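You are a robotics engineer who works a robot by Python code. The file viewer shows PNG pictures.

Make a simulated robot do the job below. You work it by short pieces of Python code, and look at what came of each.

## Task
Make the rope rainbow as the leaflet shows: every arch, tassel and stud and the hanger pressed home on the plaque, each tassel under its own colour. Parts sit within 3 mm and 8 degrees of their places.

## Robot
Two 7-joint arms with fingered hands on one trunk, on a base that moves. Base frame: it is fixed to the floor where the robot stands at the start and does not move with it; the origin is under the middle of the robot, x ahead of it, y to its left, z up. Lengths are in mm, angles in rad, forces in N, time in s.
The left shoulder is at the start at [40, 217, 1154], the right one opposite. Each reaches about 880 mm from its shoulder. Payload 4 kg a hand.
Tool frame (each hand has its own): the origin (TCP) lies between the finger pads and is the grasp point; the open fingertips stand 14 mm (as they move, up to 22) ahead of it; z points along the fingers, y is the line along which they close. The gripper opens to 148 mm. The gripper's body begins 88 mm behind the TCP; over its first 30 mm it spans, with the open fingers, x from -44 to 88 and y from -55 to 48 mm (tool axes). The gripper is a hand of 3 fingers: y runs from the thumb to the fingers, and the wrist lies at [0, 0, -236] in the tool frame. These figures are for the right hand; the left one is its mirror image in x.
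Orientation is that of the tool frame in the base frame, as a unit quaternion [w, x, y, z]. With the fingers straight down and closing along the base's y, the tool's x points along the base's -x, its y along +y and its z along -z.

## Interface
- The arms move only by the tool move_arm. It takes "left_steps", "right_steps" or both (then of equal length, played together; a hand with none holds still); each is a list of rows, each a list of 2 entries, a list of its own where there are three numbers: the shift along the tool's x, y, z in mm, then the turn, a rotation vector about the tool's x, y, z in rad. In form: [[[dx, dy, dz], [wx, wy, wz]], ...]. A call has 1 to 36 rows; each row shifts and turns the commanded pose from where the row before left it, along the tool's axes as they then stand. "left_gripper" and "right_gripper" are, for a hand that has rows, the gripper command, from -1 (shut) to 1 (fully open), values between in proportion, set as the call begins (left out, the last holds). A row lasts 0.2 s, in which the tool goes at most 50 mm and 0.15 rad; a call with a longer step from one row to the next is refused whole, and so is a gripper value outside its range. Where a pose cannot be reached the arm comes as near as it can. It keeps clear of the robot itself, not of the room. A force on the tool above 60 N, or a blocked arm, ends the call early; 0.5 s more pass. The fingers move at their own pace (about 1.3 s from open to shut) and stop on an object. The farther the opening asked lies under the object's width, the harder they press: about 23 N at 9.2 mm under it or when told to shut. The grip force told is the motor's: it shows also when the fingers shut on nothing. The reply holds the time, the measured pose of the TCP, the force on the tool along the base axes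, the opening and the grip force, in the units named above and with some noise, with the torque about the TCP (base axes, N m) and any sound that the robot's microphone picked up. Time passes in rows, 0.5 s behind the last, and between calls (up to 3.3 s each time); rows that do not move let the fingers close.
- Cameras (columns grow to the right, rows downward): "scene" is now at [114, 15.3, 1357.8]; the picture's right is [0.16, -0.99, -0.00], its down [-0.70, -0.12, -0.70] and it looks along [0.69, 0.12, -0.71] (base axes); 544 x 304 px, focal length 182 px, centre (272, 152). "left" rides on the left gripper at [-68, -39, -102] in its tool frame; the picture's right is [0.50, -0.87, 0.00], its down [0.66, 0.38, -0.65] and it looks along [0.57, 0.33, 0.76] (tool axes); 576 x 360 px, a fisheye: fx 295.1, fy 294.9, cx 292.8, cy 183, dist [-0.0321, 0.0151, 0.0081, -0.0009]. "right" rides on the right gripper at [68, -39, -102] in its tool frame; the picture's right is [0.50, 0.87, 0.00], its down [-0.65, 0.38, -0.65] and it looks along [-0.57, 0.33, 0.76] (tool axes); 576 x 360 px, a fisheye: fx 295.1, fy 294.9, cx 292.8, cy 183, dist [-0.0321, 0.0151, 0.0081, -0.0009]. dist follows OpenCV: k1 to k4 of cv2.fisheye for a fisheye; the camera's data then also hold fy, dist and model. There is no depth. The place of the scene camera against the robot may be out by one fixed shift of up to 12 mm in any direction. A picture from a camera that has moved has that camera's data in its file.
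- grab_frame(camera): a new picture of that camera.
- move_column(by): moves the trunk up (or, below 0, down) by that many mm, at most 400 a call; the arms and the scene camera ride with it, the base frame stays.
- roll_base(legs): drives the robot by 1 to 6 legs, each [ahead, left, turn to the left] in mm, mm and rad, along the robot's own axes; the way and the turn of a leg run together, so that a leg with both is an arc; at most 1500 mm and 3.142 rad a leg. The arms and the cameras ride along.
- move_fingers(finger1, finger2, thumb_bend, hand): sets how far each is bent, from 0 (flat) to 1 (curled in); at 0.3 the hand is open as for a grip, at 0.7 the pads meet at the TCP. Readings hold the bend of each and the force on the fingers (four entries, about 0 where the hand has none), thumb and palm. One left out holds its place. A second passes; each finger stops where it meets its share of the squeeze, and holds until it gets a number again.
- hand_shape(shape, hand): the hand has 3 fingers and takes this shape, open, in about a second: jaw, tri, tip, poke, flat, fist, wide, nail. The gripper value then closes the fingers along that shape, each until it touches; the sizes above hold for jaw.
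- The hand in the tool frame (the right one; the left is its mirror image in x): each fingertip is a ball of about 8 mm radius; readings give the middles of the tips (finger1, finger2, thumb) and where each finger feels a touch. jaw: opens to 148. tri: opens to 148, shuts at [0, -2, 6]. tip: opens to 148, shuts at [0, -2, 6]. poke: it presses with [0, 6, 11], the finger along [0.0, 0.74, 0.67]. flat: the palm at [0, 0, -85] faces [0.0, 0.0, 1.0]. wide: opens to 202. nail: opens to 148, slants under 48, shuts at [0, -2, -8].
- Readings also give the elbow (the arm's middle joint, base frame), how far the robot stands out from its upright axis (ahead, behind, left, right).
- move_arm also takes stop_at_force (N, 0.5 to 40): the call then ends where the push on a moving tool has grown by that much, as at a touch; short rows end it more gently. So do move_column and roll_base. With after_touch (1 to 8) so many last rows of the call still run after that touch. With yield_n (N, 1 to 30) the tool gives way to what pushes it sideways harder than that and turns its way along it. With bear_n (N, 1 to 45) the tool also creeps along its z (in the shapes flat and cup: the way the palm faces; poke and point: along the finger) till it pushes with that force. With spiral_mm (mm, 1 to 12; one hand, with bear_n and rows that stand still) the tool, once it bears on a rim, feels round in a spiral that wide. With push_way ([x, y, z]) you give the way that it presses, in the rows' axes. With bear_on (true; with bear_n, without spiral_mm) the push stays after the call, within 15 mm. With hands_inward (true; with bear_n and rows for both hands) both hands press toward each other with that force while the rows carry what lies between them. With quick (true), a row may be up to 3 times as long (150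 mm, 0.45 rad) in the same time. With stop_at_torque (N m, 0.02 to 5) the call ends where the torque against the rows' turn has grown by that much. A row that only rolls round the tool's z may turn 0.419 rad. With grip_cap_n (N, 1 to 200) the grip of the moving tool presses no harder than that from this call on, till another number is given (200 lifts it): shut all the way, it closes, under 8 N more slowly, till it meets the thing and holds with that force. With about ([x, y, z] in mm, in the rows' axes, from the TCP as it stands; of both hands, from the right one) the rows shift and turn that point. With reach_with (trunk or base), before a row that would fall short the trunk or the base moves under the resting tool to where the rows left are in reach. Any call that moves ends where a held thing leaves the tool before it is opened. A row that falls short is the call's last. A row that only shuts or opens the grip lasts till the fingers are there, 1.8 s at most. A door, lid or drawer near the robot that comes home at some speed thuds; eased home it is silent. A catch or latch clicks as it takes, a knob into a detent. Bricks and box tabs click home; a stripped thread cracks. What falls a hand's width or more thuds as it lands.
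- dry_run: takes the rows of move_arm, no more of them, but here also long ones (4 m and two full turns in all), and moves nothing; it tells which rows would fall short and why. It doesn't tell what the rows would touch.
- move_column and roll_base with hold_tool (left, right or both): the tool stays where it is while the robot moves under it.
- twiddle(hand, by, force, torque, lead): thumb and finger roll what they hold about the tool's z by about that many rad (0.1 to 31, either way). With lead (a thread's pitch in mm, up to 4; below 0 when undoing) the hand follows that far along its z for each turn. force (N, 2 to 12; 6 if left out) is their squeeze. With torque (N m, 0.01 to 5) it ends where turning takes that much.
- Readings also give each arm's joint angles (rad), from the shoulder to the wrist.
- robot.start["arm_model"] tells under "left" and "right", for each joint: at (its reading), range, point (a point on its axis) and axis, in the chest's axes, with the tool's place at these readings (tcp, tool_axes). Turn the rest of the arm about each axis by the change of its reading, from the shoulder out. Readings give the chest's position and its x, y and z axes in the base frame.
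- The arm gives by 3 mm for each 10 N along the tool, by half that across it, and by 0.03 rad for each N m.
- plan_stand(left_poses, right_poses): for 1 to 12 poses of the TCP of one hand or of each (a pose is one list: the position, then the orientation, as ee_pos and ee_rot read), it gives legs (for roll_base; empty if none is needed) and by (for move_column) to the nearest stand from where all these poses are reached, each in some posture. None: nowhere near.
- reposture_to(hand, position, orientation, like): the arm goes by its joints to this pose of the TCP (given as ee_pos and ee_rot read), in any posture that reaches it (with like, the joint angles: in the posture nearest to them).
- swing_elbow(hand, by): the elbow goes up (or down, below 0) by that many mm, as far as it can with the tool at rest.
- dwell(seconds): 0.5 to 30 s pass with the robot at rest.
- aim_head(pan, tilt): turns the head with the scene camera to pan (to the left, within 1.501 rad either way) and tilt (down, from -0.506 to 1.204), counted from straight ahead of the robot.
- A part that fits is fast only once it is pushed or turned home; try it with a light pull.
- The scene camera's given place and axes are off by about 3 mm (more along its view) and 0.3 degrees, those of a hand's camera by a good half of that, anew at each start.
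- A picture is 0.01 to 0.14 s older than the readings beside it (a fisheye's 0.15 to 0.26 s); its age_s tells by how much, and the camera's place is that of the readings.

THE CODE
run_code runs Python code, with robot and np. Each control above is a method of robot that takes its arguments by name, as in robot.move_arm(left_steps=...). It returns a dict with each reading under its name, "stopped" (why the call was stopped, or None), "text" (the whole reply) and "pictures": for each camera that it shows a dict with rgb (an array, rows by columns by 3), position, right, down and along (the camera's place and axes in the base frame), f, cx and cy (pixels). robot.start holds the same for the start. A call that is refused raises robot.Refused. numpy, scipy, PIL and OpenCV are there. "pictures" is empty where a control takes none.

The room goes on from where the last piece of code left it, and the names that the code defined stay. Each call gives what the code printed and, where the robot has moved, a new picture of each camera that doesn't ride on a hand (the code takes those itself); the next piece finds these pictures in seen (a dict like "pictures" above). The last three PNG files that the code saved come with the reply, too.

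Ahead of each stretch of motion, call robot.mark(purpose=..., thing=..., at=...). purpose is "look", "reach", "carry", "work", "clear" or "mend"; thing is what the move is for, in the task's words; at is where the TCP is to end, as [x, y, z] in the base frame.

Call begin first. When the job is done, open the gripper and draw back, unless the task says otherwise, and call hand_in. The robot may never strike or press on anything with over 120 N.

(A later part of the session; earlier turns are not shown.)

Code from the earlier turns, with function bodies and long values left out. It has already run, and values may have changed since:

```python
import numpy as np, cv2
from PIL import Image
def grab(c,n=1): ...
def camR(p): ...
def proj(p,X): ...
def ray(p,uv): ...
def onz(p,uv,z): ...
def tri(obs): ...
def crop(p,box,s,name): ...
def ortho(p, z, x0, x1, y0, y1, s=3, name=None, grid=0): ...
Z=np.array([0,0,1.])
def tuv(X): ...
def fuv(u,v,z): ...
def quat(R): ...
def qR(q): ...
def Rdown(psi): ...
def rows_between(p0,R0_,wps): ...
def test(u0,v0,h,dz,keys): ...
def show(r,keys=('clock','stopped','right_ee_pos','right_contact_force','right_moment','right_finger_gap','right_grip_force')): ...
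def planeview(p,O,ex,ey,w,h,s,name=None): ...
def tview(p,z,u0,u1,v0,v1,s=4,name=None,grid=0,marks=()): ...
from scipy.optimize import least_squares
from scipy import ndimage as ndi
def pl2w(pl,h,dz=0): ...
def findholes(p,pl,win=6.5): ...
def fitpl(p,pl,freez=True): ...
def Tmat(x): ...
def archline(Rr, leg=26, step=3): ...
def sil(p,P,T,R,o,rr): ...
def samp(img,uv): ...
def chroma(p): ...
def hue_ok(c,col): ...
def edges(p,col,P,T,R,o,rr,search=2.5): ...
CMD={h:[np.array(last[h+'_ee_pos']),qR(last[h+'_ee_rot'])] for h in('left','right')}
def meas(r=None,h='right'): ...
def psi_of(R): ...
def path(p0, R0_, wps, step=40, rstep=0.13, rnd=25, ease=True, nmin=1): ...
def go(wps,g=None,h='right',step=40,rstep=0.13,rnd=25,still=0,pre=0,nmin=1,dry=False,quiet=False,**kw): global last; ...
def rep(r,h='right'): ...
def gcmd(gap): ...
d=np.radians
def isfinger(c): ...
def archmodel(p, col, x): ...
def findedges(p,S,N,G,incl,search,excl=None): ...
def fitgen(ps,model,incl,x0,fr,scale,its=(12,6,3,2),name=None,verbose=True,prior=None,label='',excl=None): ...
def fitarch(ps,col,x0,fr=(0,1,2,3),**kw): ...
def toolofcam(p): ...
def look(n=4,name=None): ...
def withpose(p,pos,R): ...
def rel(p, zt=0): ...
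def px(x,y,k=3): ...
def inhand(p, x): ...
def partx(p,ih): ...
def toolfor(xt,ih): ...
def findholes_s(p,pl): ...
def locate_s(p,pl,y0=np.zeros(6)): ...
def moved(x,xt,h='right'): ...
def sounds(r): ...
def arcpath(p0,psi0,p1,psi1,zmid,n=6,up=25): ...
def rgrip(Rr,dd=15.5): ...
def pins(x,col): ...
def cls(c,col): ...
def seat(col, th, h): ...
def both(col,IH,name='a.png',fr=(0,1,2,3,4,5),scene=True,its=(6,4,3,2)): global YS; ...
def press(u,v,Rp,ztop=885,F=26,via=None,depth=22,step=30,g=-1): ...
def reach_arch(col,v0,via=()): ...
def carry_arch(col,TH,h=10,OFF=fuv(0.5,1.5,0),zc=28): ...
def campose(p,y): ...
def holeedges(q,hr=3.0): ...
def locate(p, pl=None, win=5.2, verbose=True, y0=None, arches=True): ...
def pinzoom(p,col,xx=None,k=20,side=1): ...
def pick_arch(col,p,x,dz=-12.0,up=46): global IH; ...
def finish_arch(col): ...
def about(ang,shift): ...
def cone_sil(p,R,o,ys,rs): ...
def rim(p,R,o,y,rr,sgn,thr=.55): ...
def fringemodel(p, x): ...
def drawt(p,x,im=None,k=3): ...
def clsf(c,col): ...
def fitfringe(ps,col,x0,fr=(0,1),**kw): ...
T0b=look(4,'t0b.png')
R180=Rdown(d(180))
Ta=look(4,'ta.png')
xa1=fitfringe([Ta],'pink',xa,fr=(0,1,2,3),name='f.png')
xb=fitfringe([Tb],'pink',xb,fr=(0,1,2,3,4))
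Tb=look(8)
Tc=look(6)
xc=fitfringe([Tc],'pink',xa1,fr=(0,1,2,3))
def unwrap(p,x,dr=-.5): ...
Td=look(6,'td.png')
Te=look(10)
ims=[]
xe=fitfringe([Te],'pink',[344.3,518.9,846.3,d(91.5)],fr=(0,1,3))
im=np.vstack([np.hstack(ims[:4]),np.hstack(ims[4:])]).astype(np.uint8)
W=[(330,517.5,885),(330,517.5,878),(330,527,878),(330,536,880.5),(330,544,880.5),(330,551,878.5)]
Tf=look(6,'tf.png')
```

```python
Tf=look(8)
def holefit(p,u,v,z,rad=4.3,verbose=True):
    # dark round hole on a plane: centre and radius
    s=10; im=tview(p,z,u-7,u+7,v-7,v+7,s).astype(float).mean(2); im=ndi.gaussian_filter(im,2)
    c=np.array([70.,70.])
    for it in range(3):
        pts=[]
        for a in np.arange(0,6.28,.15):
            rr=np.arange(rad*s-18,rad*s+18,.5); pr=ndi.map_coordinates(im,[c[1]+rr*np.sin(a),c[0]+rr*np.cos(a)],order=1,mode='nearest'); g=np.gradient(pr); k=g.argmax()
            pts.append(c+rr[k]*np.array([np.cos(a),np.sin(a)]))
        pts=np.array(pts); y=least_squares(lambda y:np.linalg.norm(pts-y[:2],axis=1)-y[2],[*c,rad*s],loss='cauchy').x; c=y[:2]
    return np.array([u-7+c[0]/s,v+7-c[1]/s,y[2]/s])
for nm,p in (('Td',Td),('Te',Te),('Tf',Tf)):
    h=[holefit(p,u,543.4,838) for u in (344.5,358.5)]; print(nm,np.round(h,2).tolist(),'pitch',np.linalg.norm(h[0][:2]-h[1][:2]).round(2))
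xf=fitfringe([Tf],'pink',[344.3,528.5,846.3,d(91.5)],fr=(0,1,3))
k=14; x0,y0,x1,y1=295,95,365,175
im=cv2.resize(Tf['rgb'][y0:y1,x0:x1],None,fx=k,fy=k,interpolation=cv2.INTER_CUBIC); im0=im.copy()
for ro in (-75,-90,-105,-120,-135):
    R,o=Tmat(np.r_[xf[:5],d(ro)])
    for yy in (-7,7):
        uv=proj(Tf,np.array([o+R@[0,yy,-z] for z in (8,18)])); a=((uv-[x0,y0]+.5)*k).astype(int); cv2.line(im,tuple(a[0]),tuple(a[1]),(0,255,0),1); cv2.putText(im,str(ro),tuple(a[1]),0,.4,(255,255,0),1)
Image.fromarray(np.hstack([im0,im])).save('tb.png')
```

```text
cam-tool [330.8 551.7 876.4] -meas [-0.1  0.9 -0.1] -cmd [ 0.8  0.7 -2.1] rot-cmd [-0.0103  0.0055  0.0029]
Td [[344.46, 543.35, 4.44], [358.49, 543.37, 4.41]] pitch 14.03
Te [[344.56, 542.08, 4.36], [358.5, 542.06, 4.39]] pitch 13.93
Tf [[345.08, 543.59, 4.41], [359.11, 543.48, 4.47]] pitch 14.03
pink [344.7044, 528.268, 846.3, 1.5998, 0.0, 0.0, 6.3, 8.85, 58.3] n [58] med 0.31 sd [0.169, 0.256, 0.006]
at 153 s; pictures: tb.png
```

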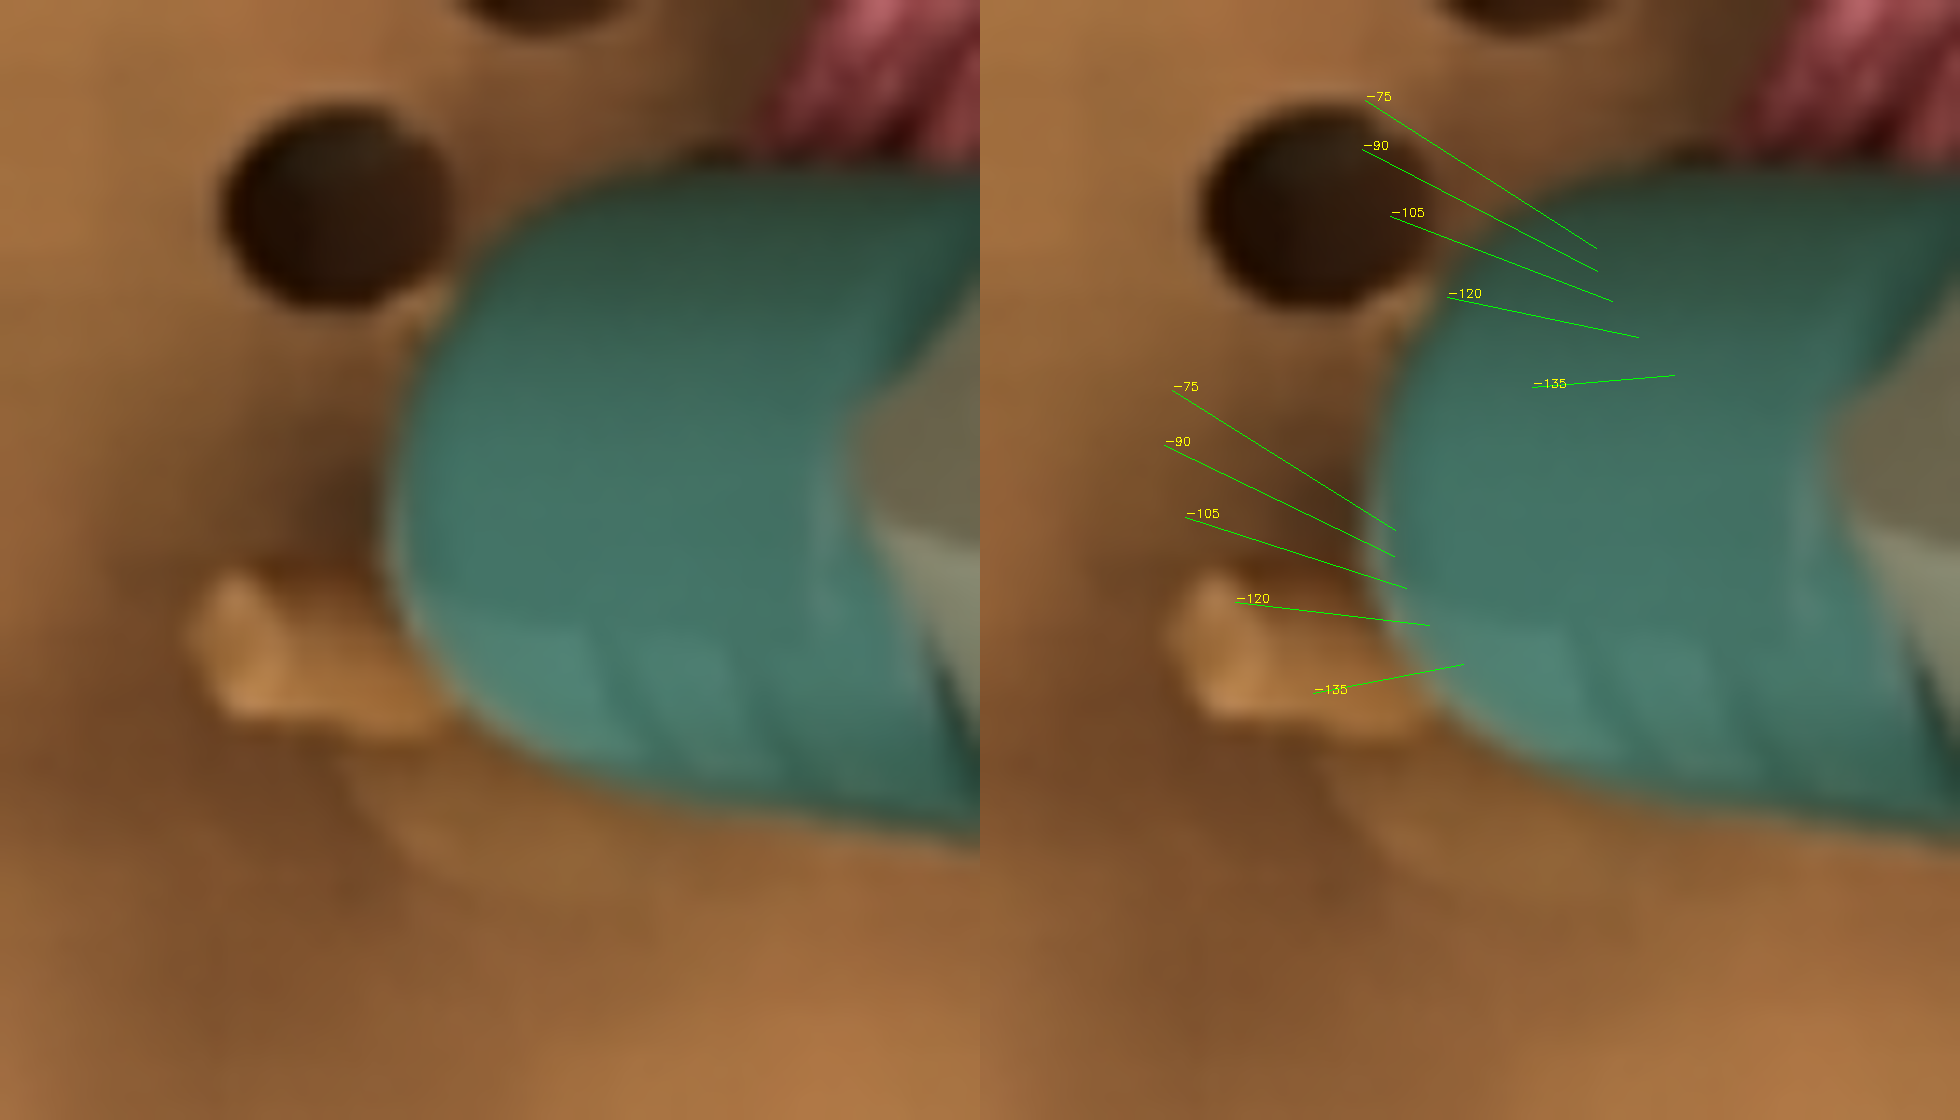

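```python
robot.mark(purpose='mend',thing='pink tassel',at=fuv(345.8,536,886).tolist())
r=go([(fuv(333,548,886),R180),(fuv(345.8,536,886),R180)],step=12,rnd=6,quiet=True)
r=robot.hand_shape(shape='poke',hand='right'); last=r; rep(r); print(r['right_bend'])
```

```text
t=156.0 stop=None uvz=[345.4 535.4 884.2] cmd=[345.8 536.  886. ] psi=180.38 zax=[-0.004 -0.008 -1.   ] F=[-0.   0.6  0.2] M=[-0.01 -0.01  0.02] gap=0.0 grip=0.0 ff=[0.1, 0.1, 0.1, 0.1, 0.0, 0.0] tips=[[15.2, 8.5, -30.1], [-15.6, 9.1, -30.0], [-0.6, 5.2, 4.1]] []
[0.78, 0.77, 0.94]
at 156 s; pictures: scene
```

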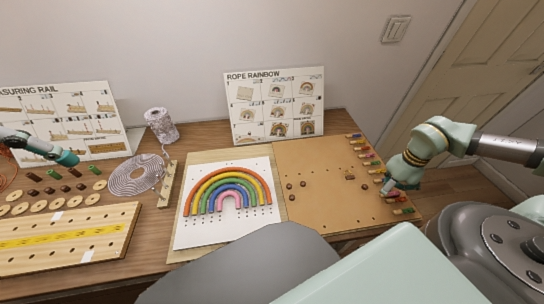

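```python
Tg=look(8,'tg.png')
h=[holefit(Tg,u,543.4,838) for u in (344.5,358.5)]; print(np.round(h,2).tolist())
xg=fitfringe([Tg],'pink',[344.3,528.5,846.3,d(91.5)],fr=(0,1,3))
tp,Rt=toolofcam(Tg)
im=cv2.resize(Tg['rgb'],None,fx=3,fy=3,interpolation=cv2.INTER_CUBIC)
def drawball(p,im,c,rad,k=3,col=(0,255,255)):
    vd=c-p['position']; vd/=np.linalg.norm(vd); a=np.cross(vd,Z); a/=np.linalg.norm(a); b=np.cross(vd,a)
    for q in proj(p,np.array([c+rad*(a*np.cos(t)+b*np.sin(t)) for t in np.arange(0,6.28,.2)])): cv2.circle(im,(int((q[0]+.5)*k),int((q[1]+.5)*k)),1,col,-1)
for t in last['right_fingertips']: drawball(Tg,im,tp+Rt@(np.array(t)+[-1.9,0,3.7]),8)
Image.fromarray(im).save('tg.png')
```

```text
cam-tool [345.8 535.4 884.2] -meas [ 0.5  0.1 -0. ] -cmd [ 0.  -0.6 -1.8] rot-cmd [-0.0113  0.0048  0.0033]
[[343.54, 542.52, 4.43], [357.54, 542.47, 4.43]]
pink [342.6071, 525.0689, 846.3, 1.5858, 0.0, 0.0, 6.3, 8.85, 58.3] n [68] med 0.34 sd [0.176, 0.232, 0.006]
at 156 s; pictures: tg.png
```

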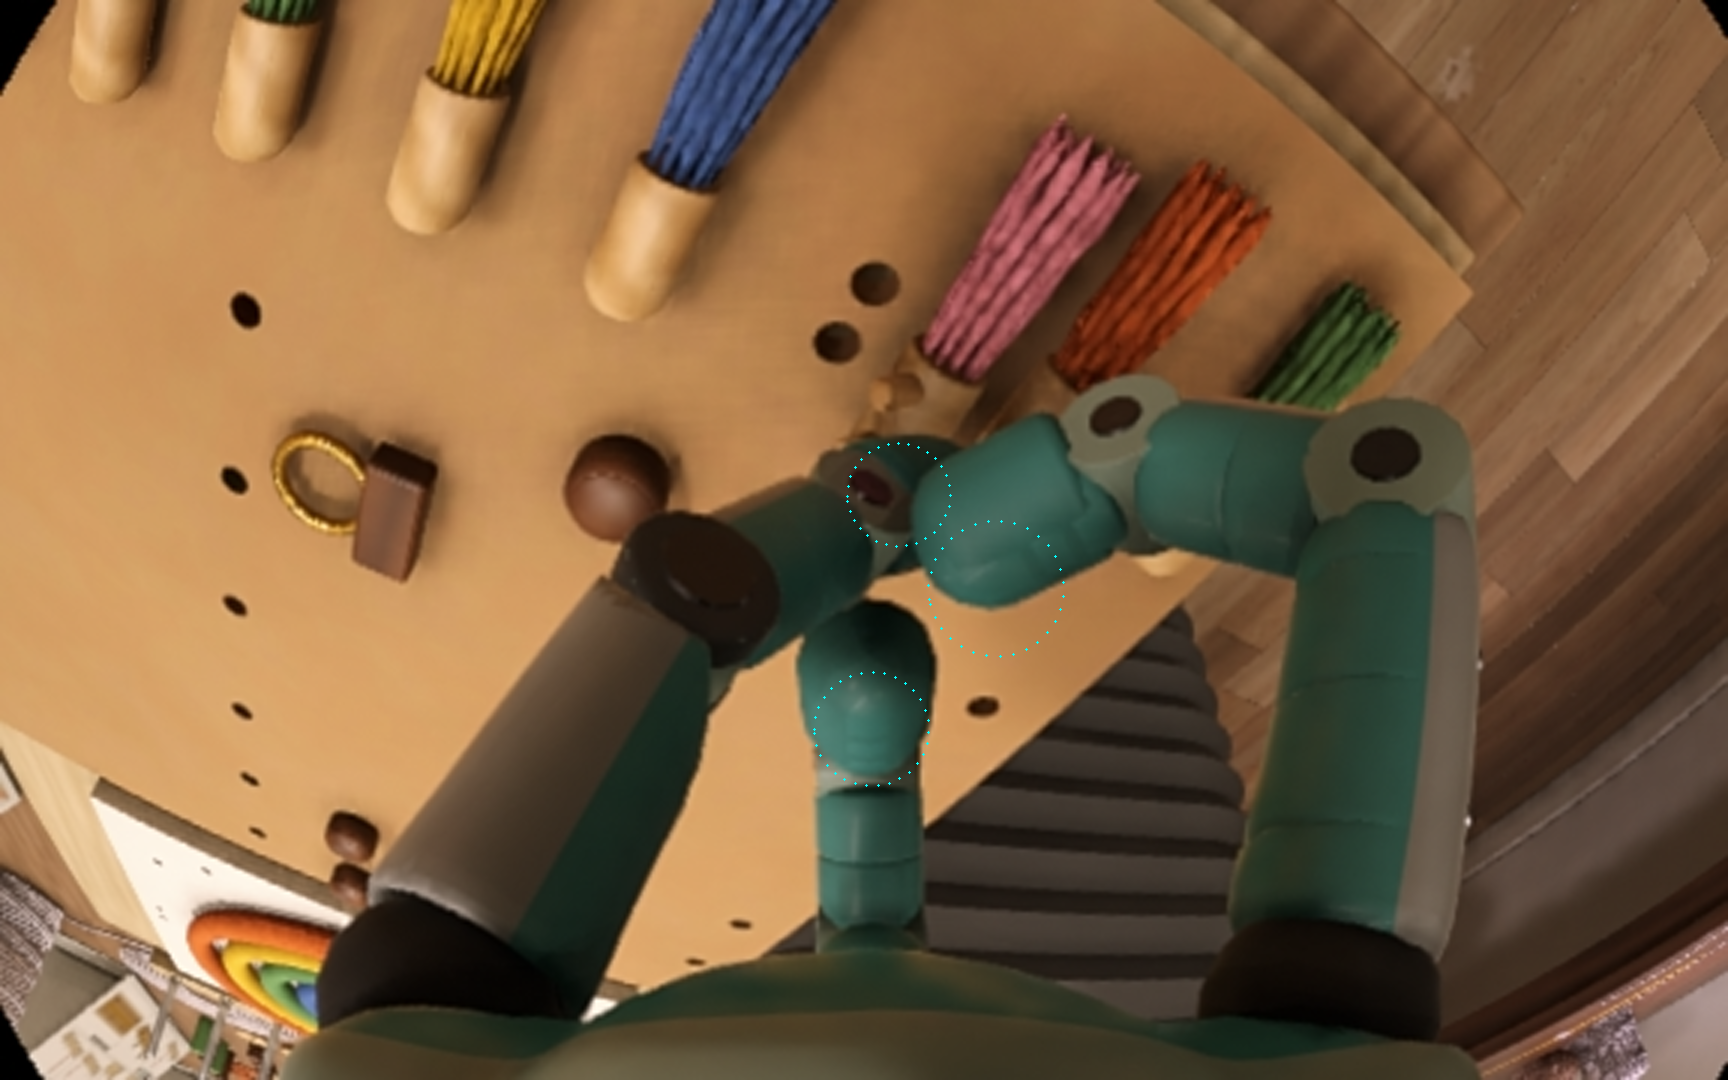

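```python
Tg2=look(8)
h=[holefit(Tg2,u,543.4,838) for u in (344.5,358.5)]; print(np.round(h,2).tolist())
xg=fitfringe([Tg2],'pink',[342.6,525,846.3,d(91.5)],fr=(0,1,3))
k=12; x0,y0,x1,y1=260,85,345,175
im=cv2.resize(Tg2['rgb'][y0:y1,x0:x1],None,fx=k,fy=k,interpolation=cv2.INTER_CUBIC); im0=cv2.resize(Tg['rgb'][y0:y1,x0:x1],None,fx=k,fy=k,interpolation=cv2.INTER_CUBIC)
for ro in (-105,-120,-135,-150,-165):
    R,o=Tmat(np.r_[xg[:5],d(ro)])
    for yy in (-7,7):
        uv=proj(Tg2,np.array([o+R@[0,yy,-z] for z in (8,18)])); a=((uv-[x0,y0]+.5)*k).astype(int); cv2.line(im,tuple(a[0]),tuple(a[1]),(0,255,0),1); cv2.putText(im,str(ro),tuple(a[1]),0,.4,(255,255,0),1)
Image.fromarray(np.hstack([im0,im])).save('tb.png')
```

```text
cam-tool [345.8 535.4 884.2] -meas [ 0.5  0.1 -0. ] -cmd [ 0.  -0.6 -1.8] rot-cmd [-0.0113  0.0048  0.0033]
[[343.53, 542.53, 4.42], [357.55, 542.47, 4.43]]
pink [342.5904, 525.0609, 846.3, 1.586, 0.0, 0.0, 6.3, 8.85, 58.3] n [68] med 0.33 sd [0.166, 0.229, 0.006]
at 156 s; pictures: none, as the robot has not moved
```

```python
Image.fromarray(np.hstack([im0,im])).save('tb2.png')
```

```text
at 156 s; pictures: none, as the robot has not moved
```

View /tmp/tb2.png

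```text
The path /tmp/tb2.png does not exist. Please provide a valid path.
```

```python
import os
print(os.getcwd(),os.path.getsize('tb2.png'),np.hstack([im0,im]).shape)
Image.fromarray(im).save('tb3.png')
```

```text
/workdir/runs/start0 870077 (1080, 2040, 3)
at 156 s; pictures: tb3.png
```

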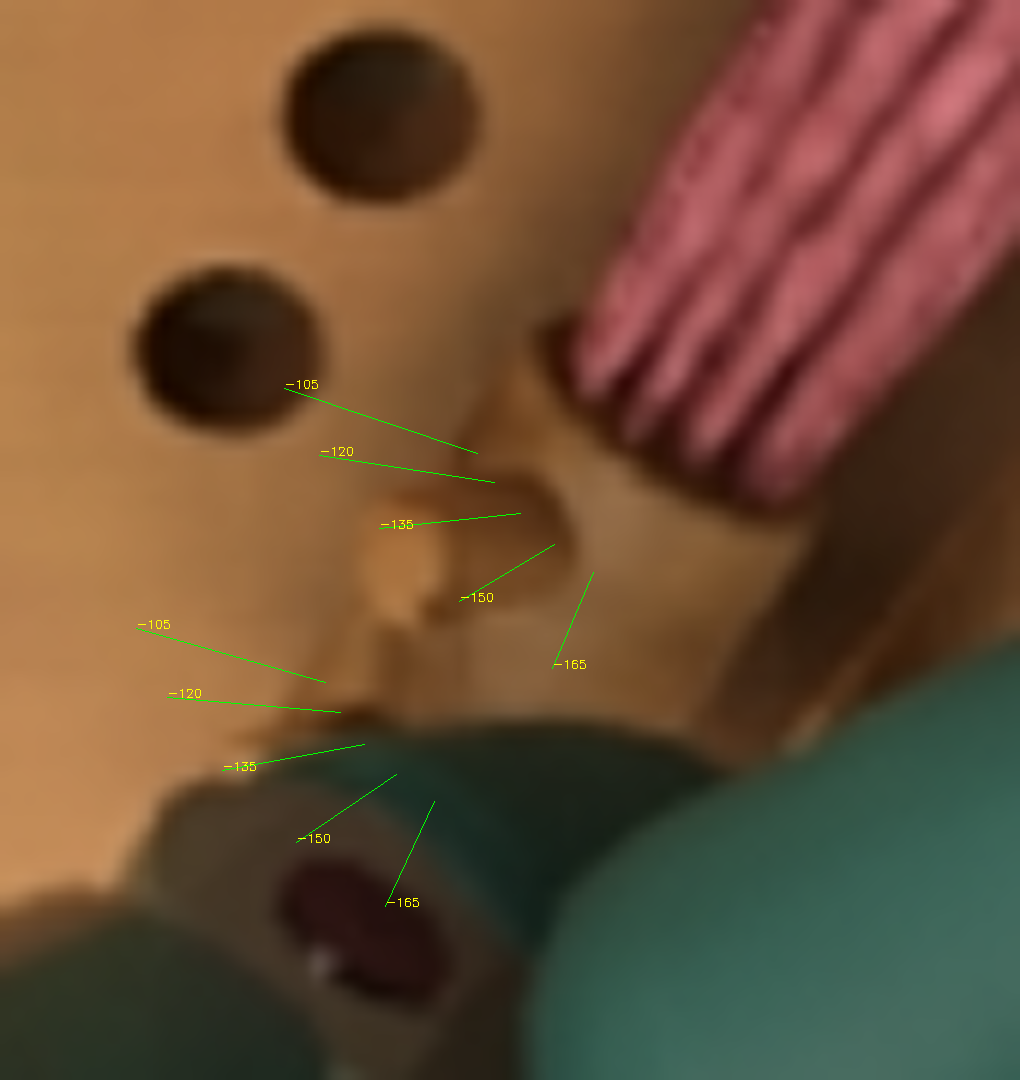

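```python
OFF=np.array([2.5,5.8,9.6])
B=[(342.6,525.5,869),(342.6,526,863.2),(342.6,530,862.2),(342.6,536.6,860),(343,541.2,857.5),(345,544.6,854.3),(348,544.9,851),(350.6,543.6,848)]
robot.mark(purpose='mend',thing='pink tassel',at=fuv(*(np.array(B[-1])+OFF)).tolist())
r=go([(fuv(*(np.array(b)+OFF)),R180) for b in B],step=3,rnd=2,stop_at_force=7,still=2)
print(r['right_touch'])
Th=look(8,'th.png')
tview(Th,846,320,420,490,580,9,'tv.png',grid=10)
```

```text
t=158.4 stop=stopped in row 10 (right hand): the force on the tool changed by as much as was asked; the commanded pose now lies on the row's line, as far along as the tool got uvz=[343.1 534.9 871.6] cmd=[343.1 534.9 871.6] psi=180.38 zax=[-0.004 -0.008 -1.   ] F=[0.4 0.5 0.5] M=[-0.   -0.01  0.01] gap=0.0 grip=0.1 ff=[0.0, 0.0, 0.0, 0.0, 0.4, 0.0] tips=[[15.8, 10.9, -32.4], [-16.3, 10.1, -31.8], [-0.3, -2.3, 6.6]] ["right joints allow a turn about the tool's z of: [3.491, -3.316]", "stopped in row 10 (right hand): the force on the tool changed by as much as was asked; the commanded pose now lies on the row's line, as far along as the tool got"]
Traceback (most recent call last):
  File "code89", line 5, in <module>
    print(r['right_touch'])
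          ~^^^^^^^^^^^^^^^
KeyError: 'right_touch'
at 159 s; pictures: scene
```

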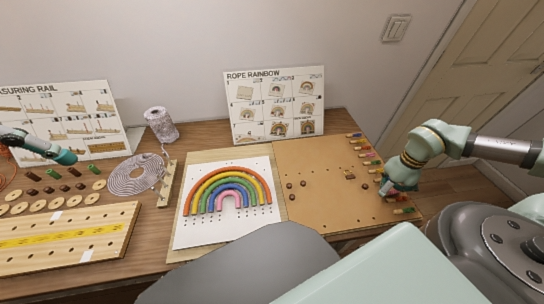

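```python
print(r['right_bend'],r['right_shape'])
Th=look(8,'th.png')
tview(Th,846,320,420,490,580,9,'tv.png',grid=10)
h=[holefit(Th,u,542.5,838) for u in (343.5,357.5)]; print(np.round(h,2).tolist())
xh=fitfringe([Th],'pink',[342.6,527,846.3,d(91.5)],fr=(0,1,3))
```

```text
[0.78, 0.78, 0.88] poke
cam-tool [345.4 536.7 870.8] -meas [ 2.3  1.8 -0.8] -cmd [ 2.3  1.8 -0.8] rot-cmd [-0.0009  0.0003 -0.002 ]
[[344.75, 542.66, 4.41], [358.71, 542.62, 4.48]]
pink [344.026, 526.8342, 846.3, 1.6407, 0.0, 0.0, 6.3, 8.85, 58.3] n [65] med 0.26 sd [0.117, 0.211, 0.006]
at 159 s; pictures: th.png, tv.png
```

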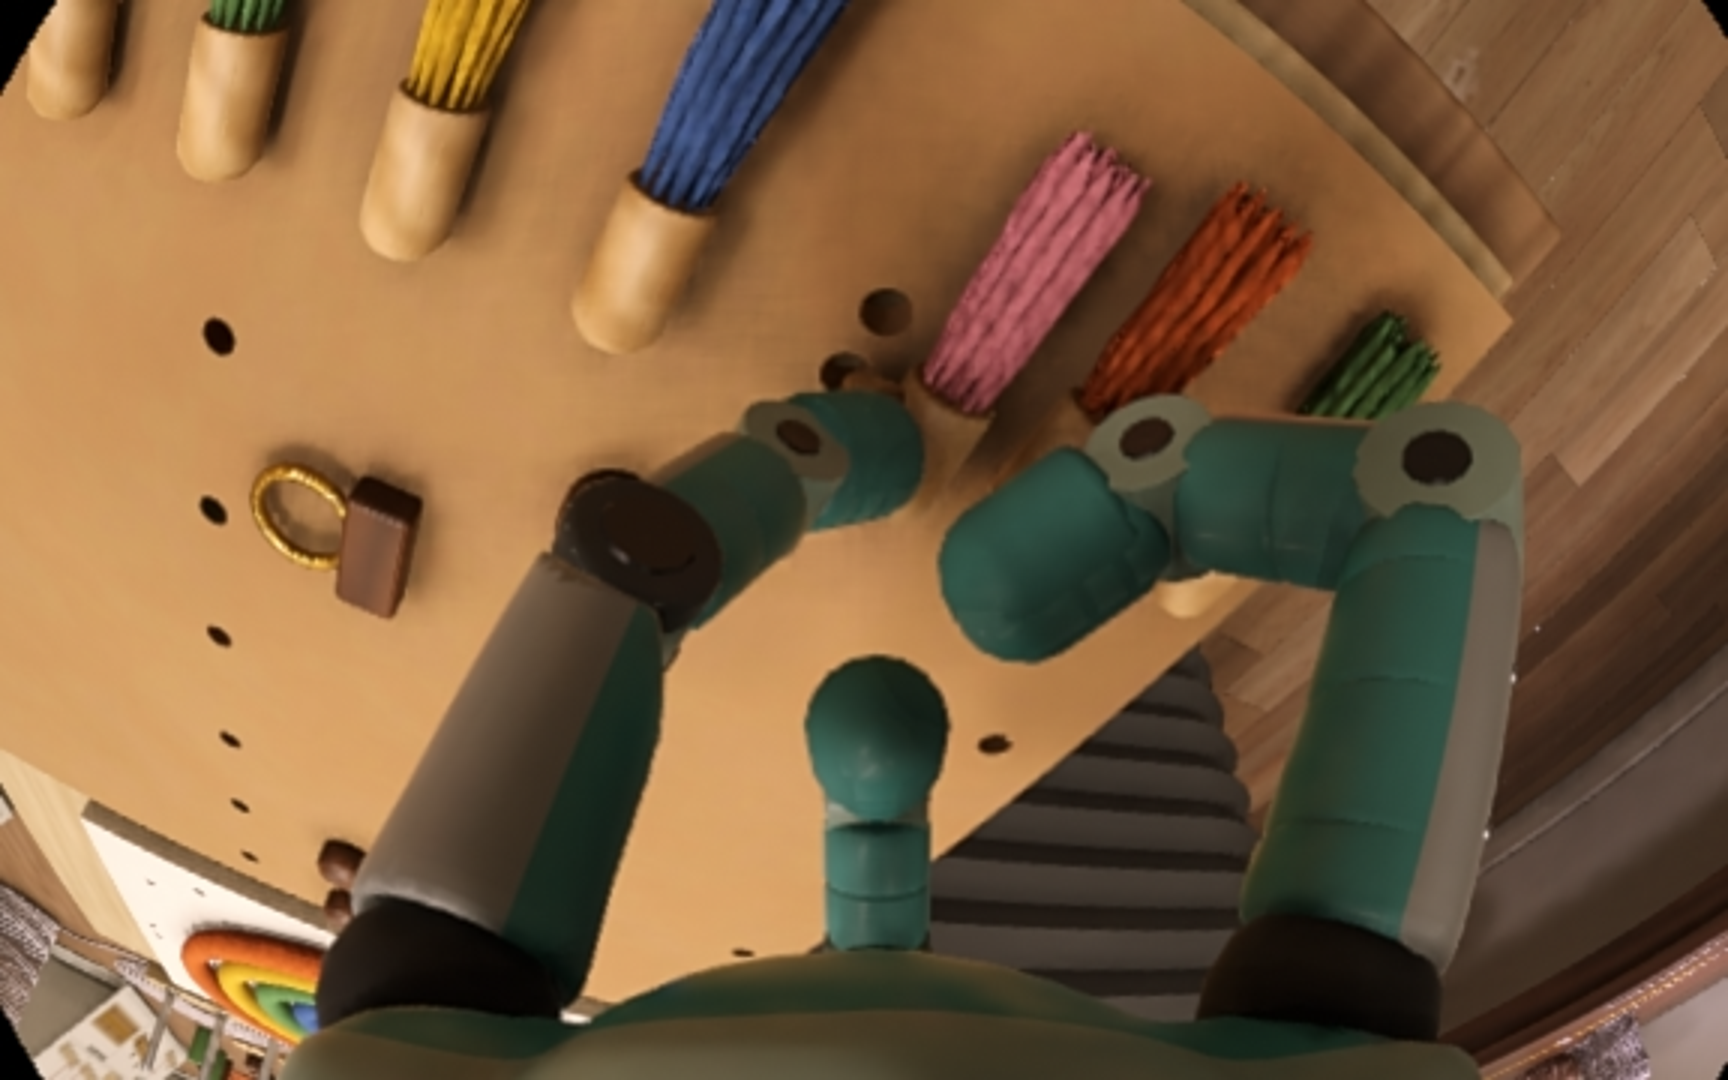

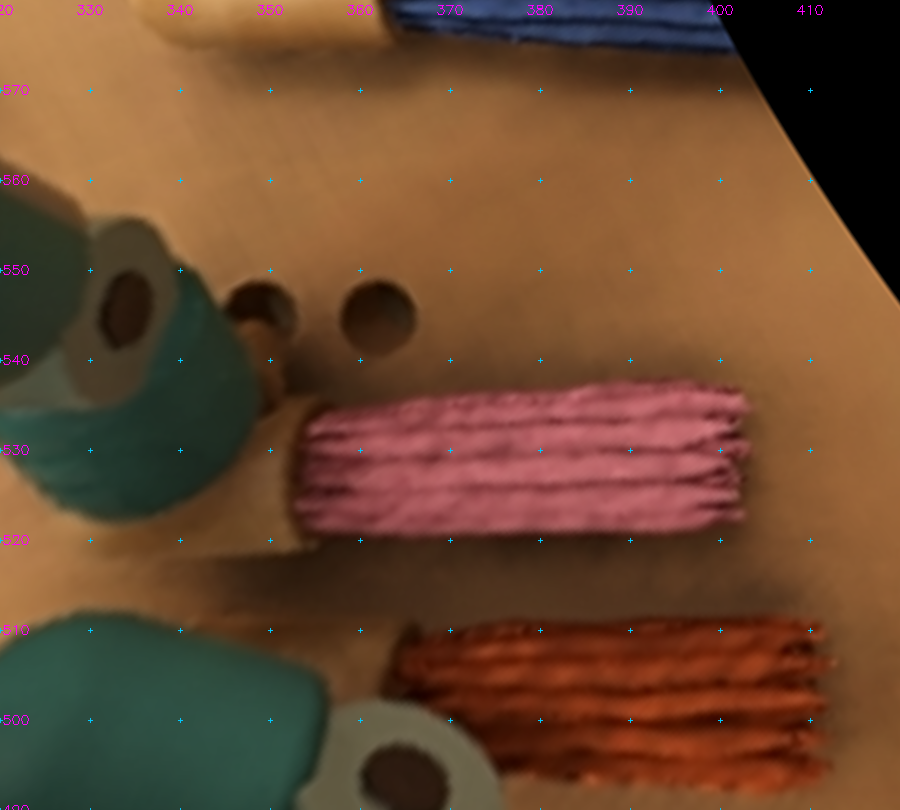

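```python
CMD['right']=[fuv(345.4,536.4,872.6),R180]
b0=np.array([343.2,539,860.5]); c0=tuv(CMD['right'][0])
B=[(343.6,542.5,856.5),(346,544,853),(349,544,851),(351.7,543.8,849.8)]
robot.mark(purpose='mend',thing='pink tassel',at=fuv(*(c0+B[-1]-b0)).tolist())
r=go([(fuv(*(c0+b-b0)),R180) for b in B],step=2.5,rnd=2,stop_at_force=7,still=2)
print(r.get('right_touch'))
Ti=look(8,'th.png')
tview(Ti,846,320,420,490,580,9,'tv.png',grid=10)
xi=fitfringe([Ti],'pink',[350,527,846.3,d(93)],fr=(0,1,3))
```

```text
t=160.6 stop=stopped in row 6 (right hand): the force on the tool changed by as much as was asked; the commanded pose now lies on the row's line, as far along as the tool got uvz=[344.9 542.8 865.2] cmd=[344.9 542.8 865.2] psi=180.47 zax=[-0.002 -0.007 -1.   ] F=[-1.7  0.9  4.5] M=[-0.05  0.02  0.  ] gap=0.0 grip=0.0 ff=[0.0, 0.0, 0.1, 0.0, 3.9, 0.1] tips=[[15.8, 10.9, -32.4], [-16.3, 10.1, -31.8], [0.5, 0.6, 6.5]] ["right joints allow a turn about the tool's z of: [3.316, -3.316]", "stopped in row 6 (right hand): the force on the tool changed by as much as was asked; the commanded pose now lies on the row's line, as far along as the tool got"]
[None, None, [3.3, 4.1, 13.0]]
cam-tool [346.4 542.4 865.1] -meas [ 1.4 -0.4 -0.1] -cmd [ 1.4 -0.4 -0.1] rot-cmd [-0.0024  0.0026 -0.0019]
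pink [345.1113, 529.2489, 846.3, 1.6245, 0.0, 0.0, 6.3, 8.85, 58.3] n [52] med 0.45 sd [0.145, 0.26, 0.008]
at 161 s; pictures: scene, th.png, tv.png
```

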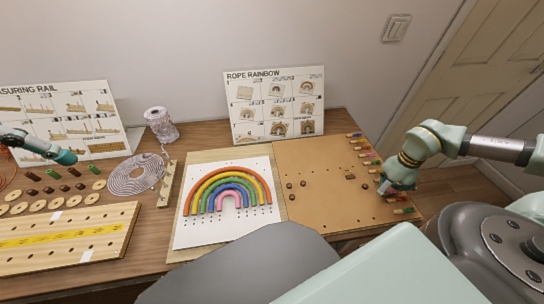

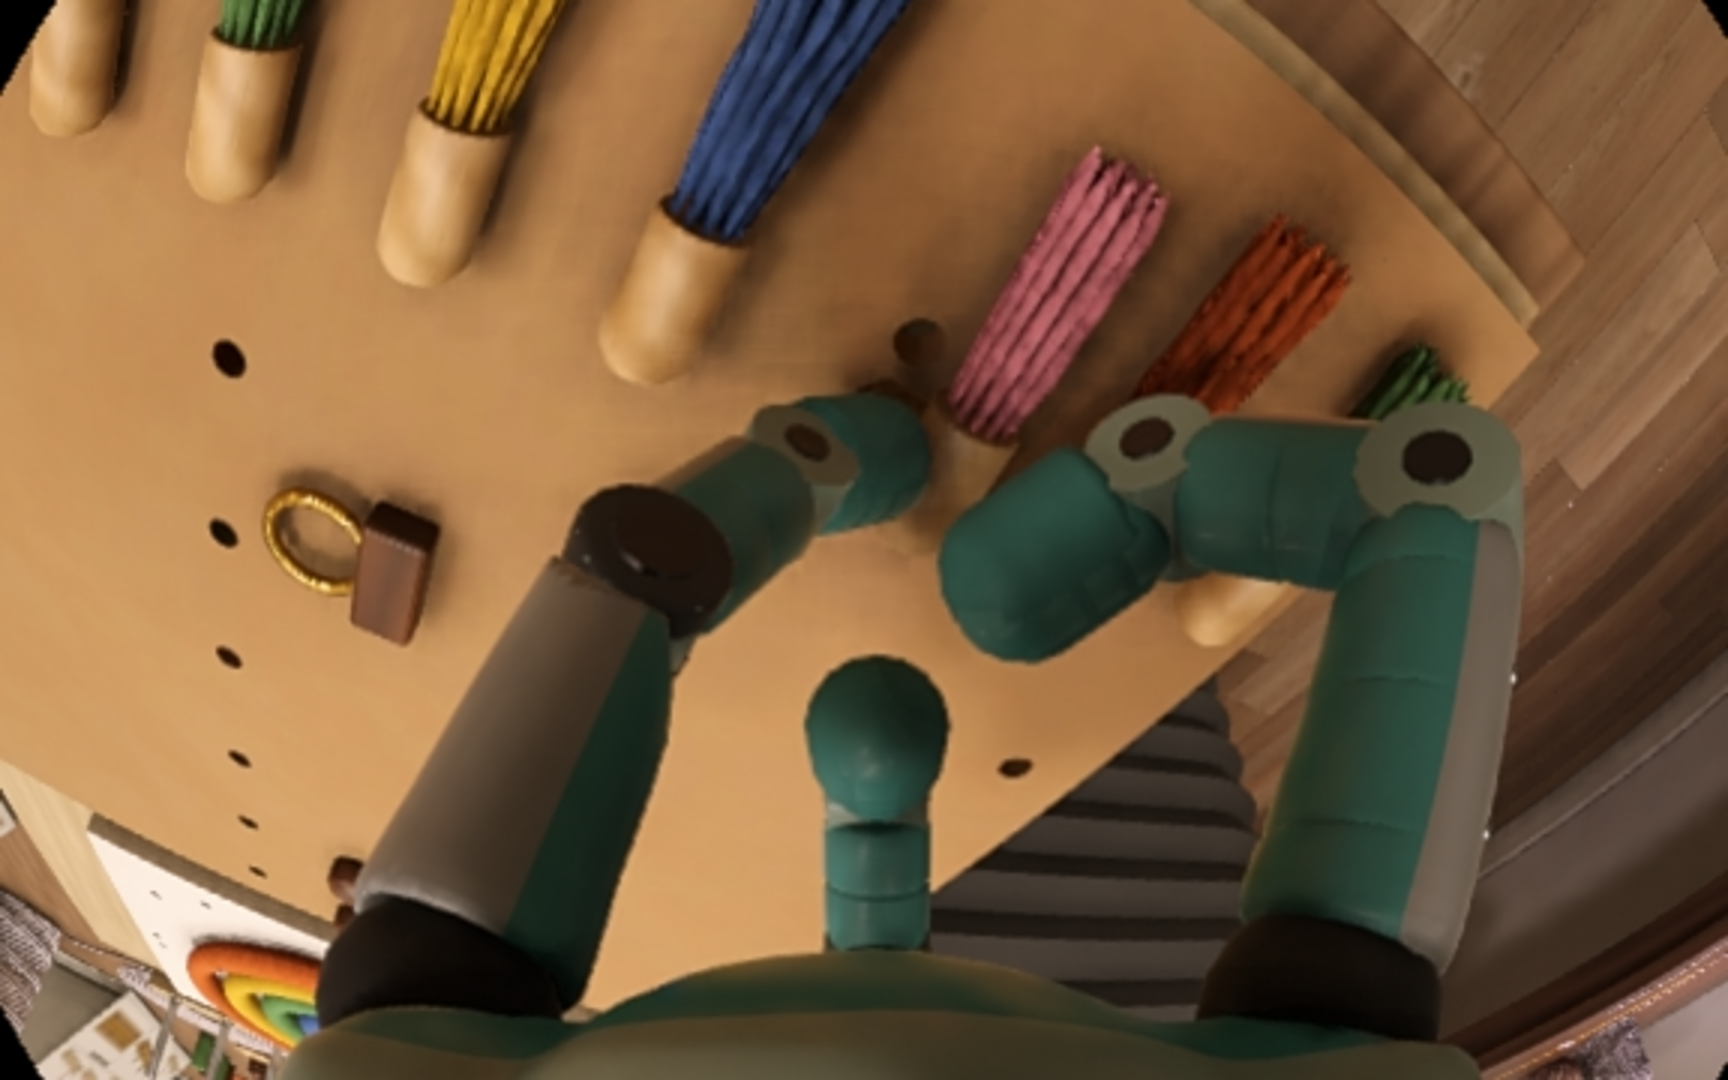

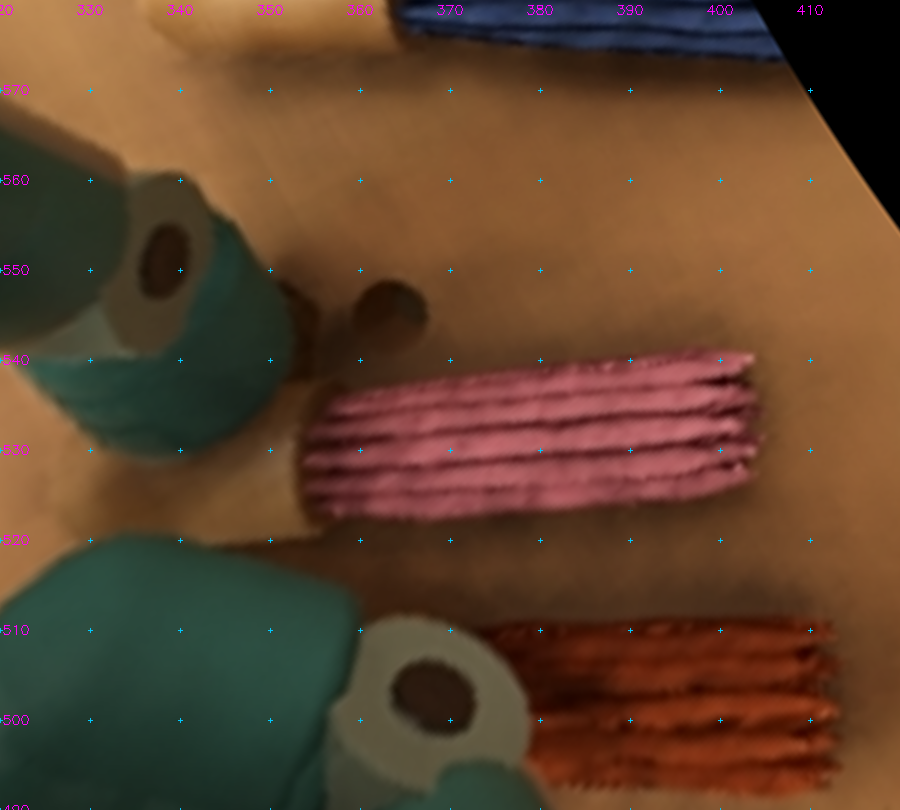

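```python
c0=np.array([346.4,542.4,866]); CMD['right']=[fuv(*c0),R180]
robot.mark(purpose='mend',thing='pink tassel',at=fuv(*(c0+[8.3,-.3,.3])).tolist())
r=go([(fuv(*(c0+[1,0,.6])),R180),(fuv(*(c0+[8.3,-.3,.3])),R180)],step=2,rnd=1,stop_at_force=8,still=2)
print(r.get('right_touch'))
Tj=look(8,'th.png')
tview(Tj,846,320,420,490,580,9,'tv.png',grid=10)
xj=fitfringe([Tj],'pink',[352,529,846.3,d(93)],fr=(0,1,3))
xo=fitfringe([Tj],'blue',[352,583,846.3,d(90)],fr=(0,1))
```

```text
t=162.4 stop=None uvz=[353.3 542.  865.5] cmd=[354.7 542.1 866.3] psi=180.38 zax=[-0.004 -0.008 -1.   ] F=[-0.6  1.2  1.6] M=[ 0.   -0.03  0.01] gap=0.0 grip=0.0 ff=[0.1, 0.1, 0.0, 0.1, 2.0, 0.0] tips=[[15.8, 10.9, -32.4], [-16.3, 10.1, -31.8], [0.5, 0.6, 6.5]] ["right joints allow a turn about the tool's z of: [3.491, -3.316]"]
[None, None, [-0.2, 0.5, 15.3]]
cam-tool [353.  541.8 864.9] -meas [-0.3 -0.1 -0.6] -cmd [-1.7 -0.3 -1.4] rot-cmd [-0.0088  0.0044  0.0046]
pink [346.9622, 527.2095, 846.3, 1.6063, 0.0, 0.0, 6.3, 8.85, 58.3] n [57] med 0.38 sd [0.118, 0.227, 0.006]
blue [351.2129, 583.0313, 846.3, 1.5708, 0.0, 0.0, 6.3, 8.85, 58.3] n [57] med 0.42 sd [0.218, 0.064]
at 162 s; pictures: scene, th.png, tv.png
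```

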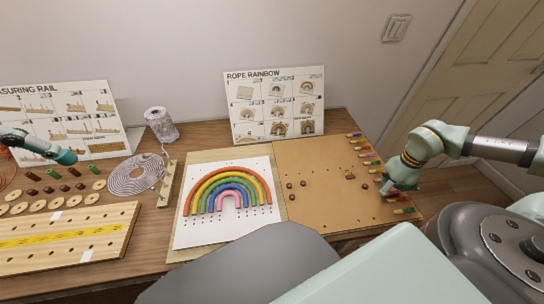

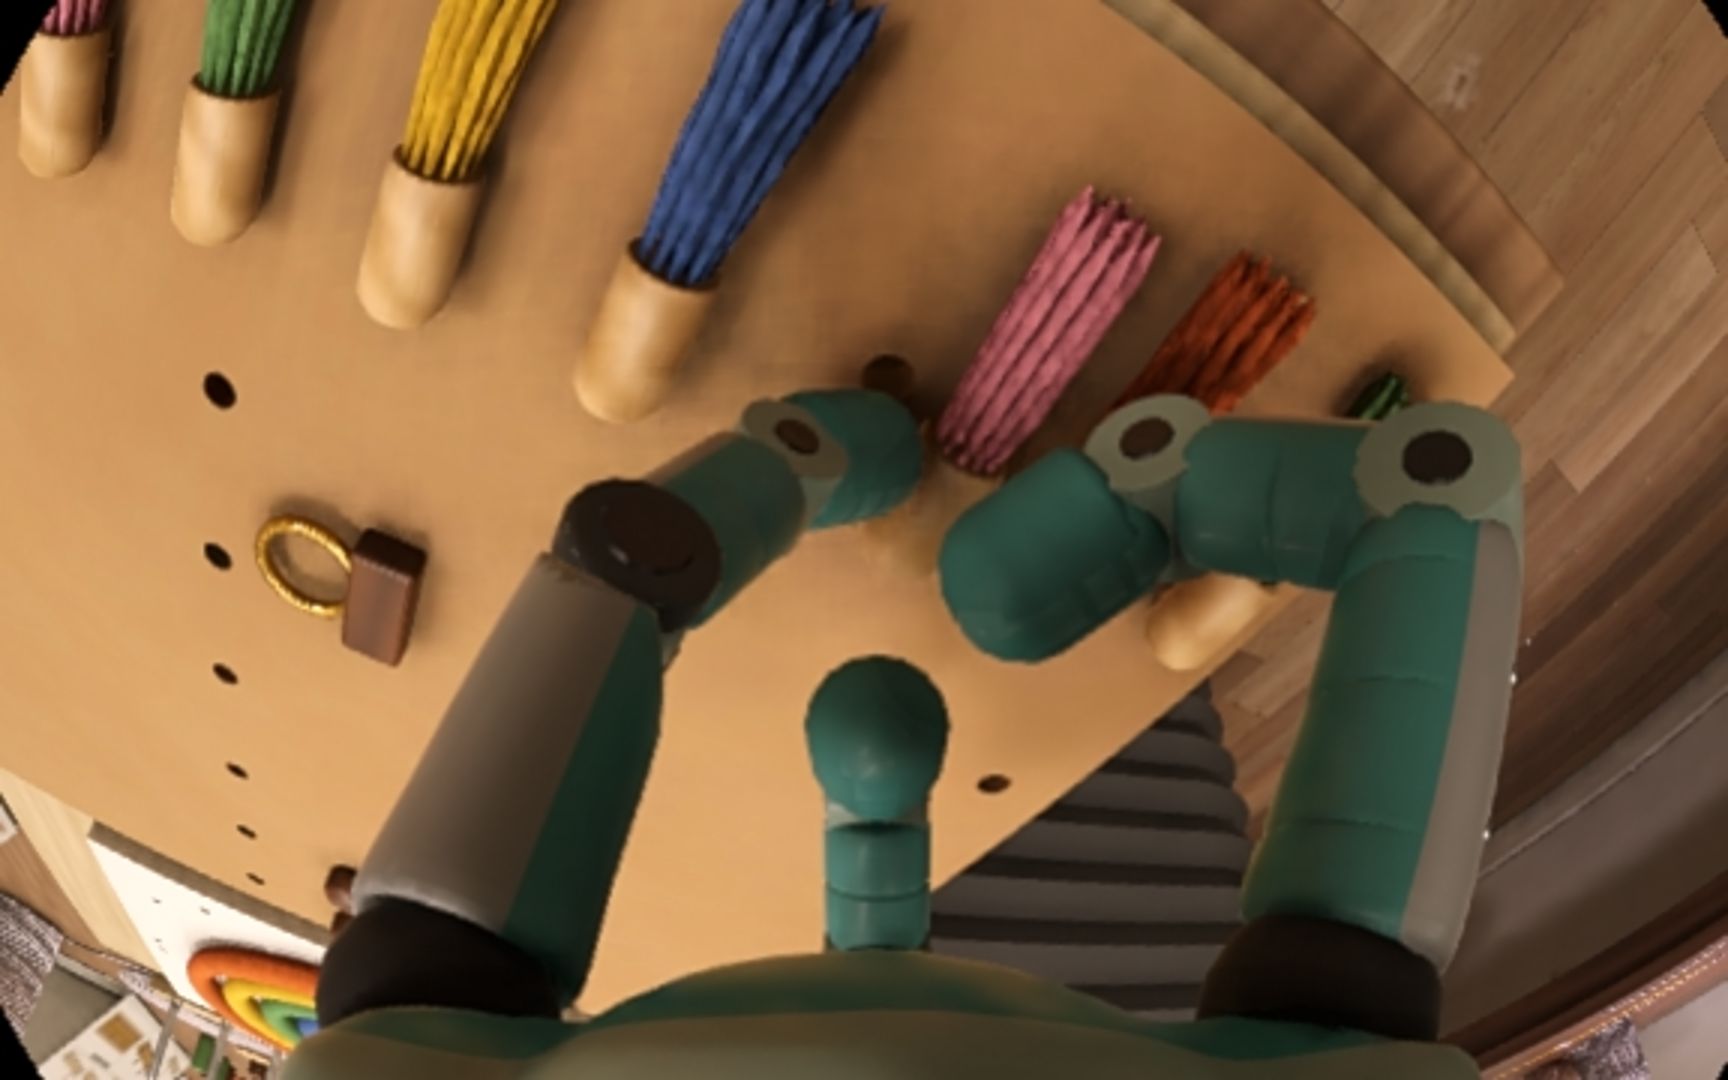

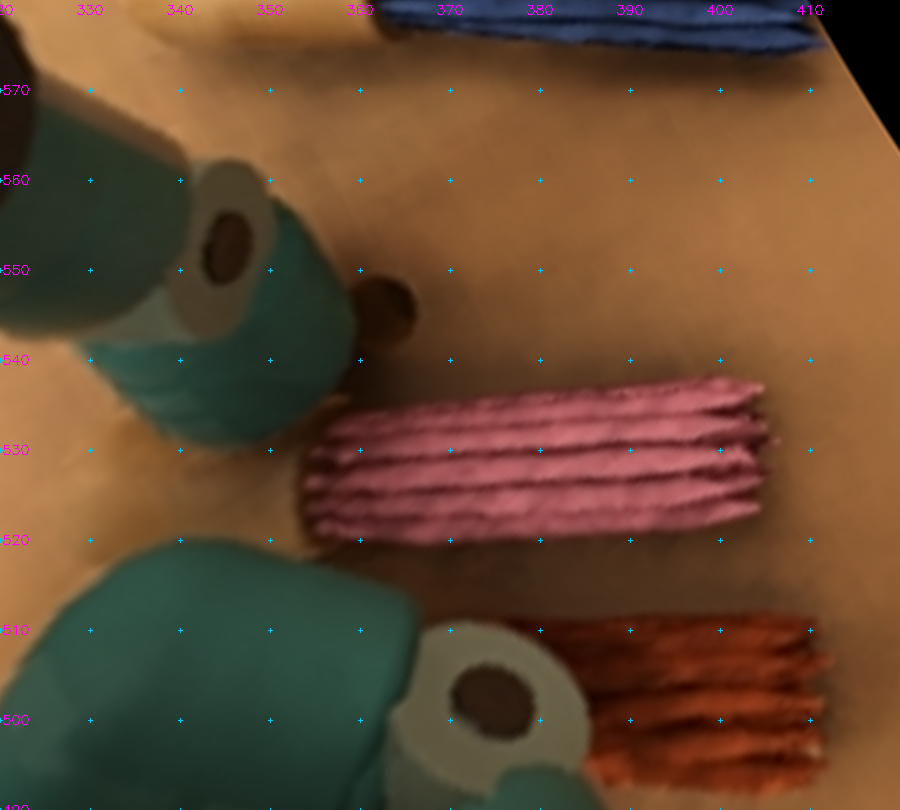

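```python
OFF=np.array([2.2,-2.3,10.3])+[1.0,0.3,1.6]
B=[(349,544,864),(335,540,864),(321,530,858),(321,527,849.5),(330.4,527,849.5)]
robot.mark(purpose='mend',thing='pink tassel',at=fuv(*(np.array(B[-1])+OFF)).tolist())
r=go([(fuv(*(np.array(b)+OFF)),R180) for b in B],step=5,rnd=3,stop_at_force=6,still=2)
print(r.get('right_touch'))
Tk=look(8,'th.png')
tview(Tk,846,320,420,490,580,9,'tv.png',grid=10)
xk=fitfringe([Tk],'pink',[352,527,846.3,d(92)],fr=(0,1,3))
h=[holefit(Tk,u,542.7,838) for u in (345,359)]; print(np.round(h,2).tolist())
```

```text
t=165.8 stop=None uvz=[331.9 523.1 860.7] cmd=[333.6 525.  861.4] psi=180.38 zax=[-0.004 -0.008 -1.   ] F=[ 0.3 -0.7  0.3] M=[ 0.04 -0.    0.  ] gap=0.0 grip=0.0 ff=[0.0, 0.1, 0.0, 0.0, 0.1, 0.0] tips=[[15.8, 10.9, -32.4], [-16.3, 10.1, -31.8], [0.5, 0.6, 6.5]] ["right joints allow a turn about the tool's z of: [3.316, -3.491]"]
None
cam-tool [331.7 522.4 859.2] -meas [-0.2 -0.6 -1.5] -cmd [-1.9 -2.6 -2.2] rot-cmd [-0.0095  0.0049  0.0041]
pink [353.4874, 519.0291, 846.3, 1.6161, 0.0, 0.0, 6.3, 8.85, 58.3] n [61] med 0.59 sd [0.121, 0.235, 0.006]
[[344.28, 541.89, 4.46], [358.25, 541.91, 4.47]]
at 166 s; pictures: scene, th.png, tv.png
```

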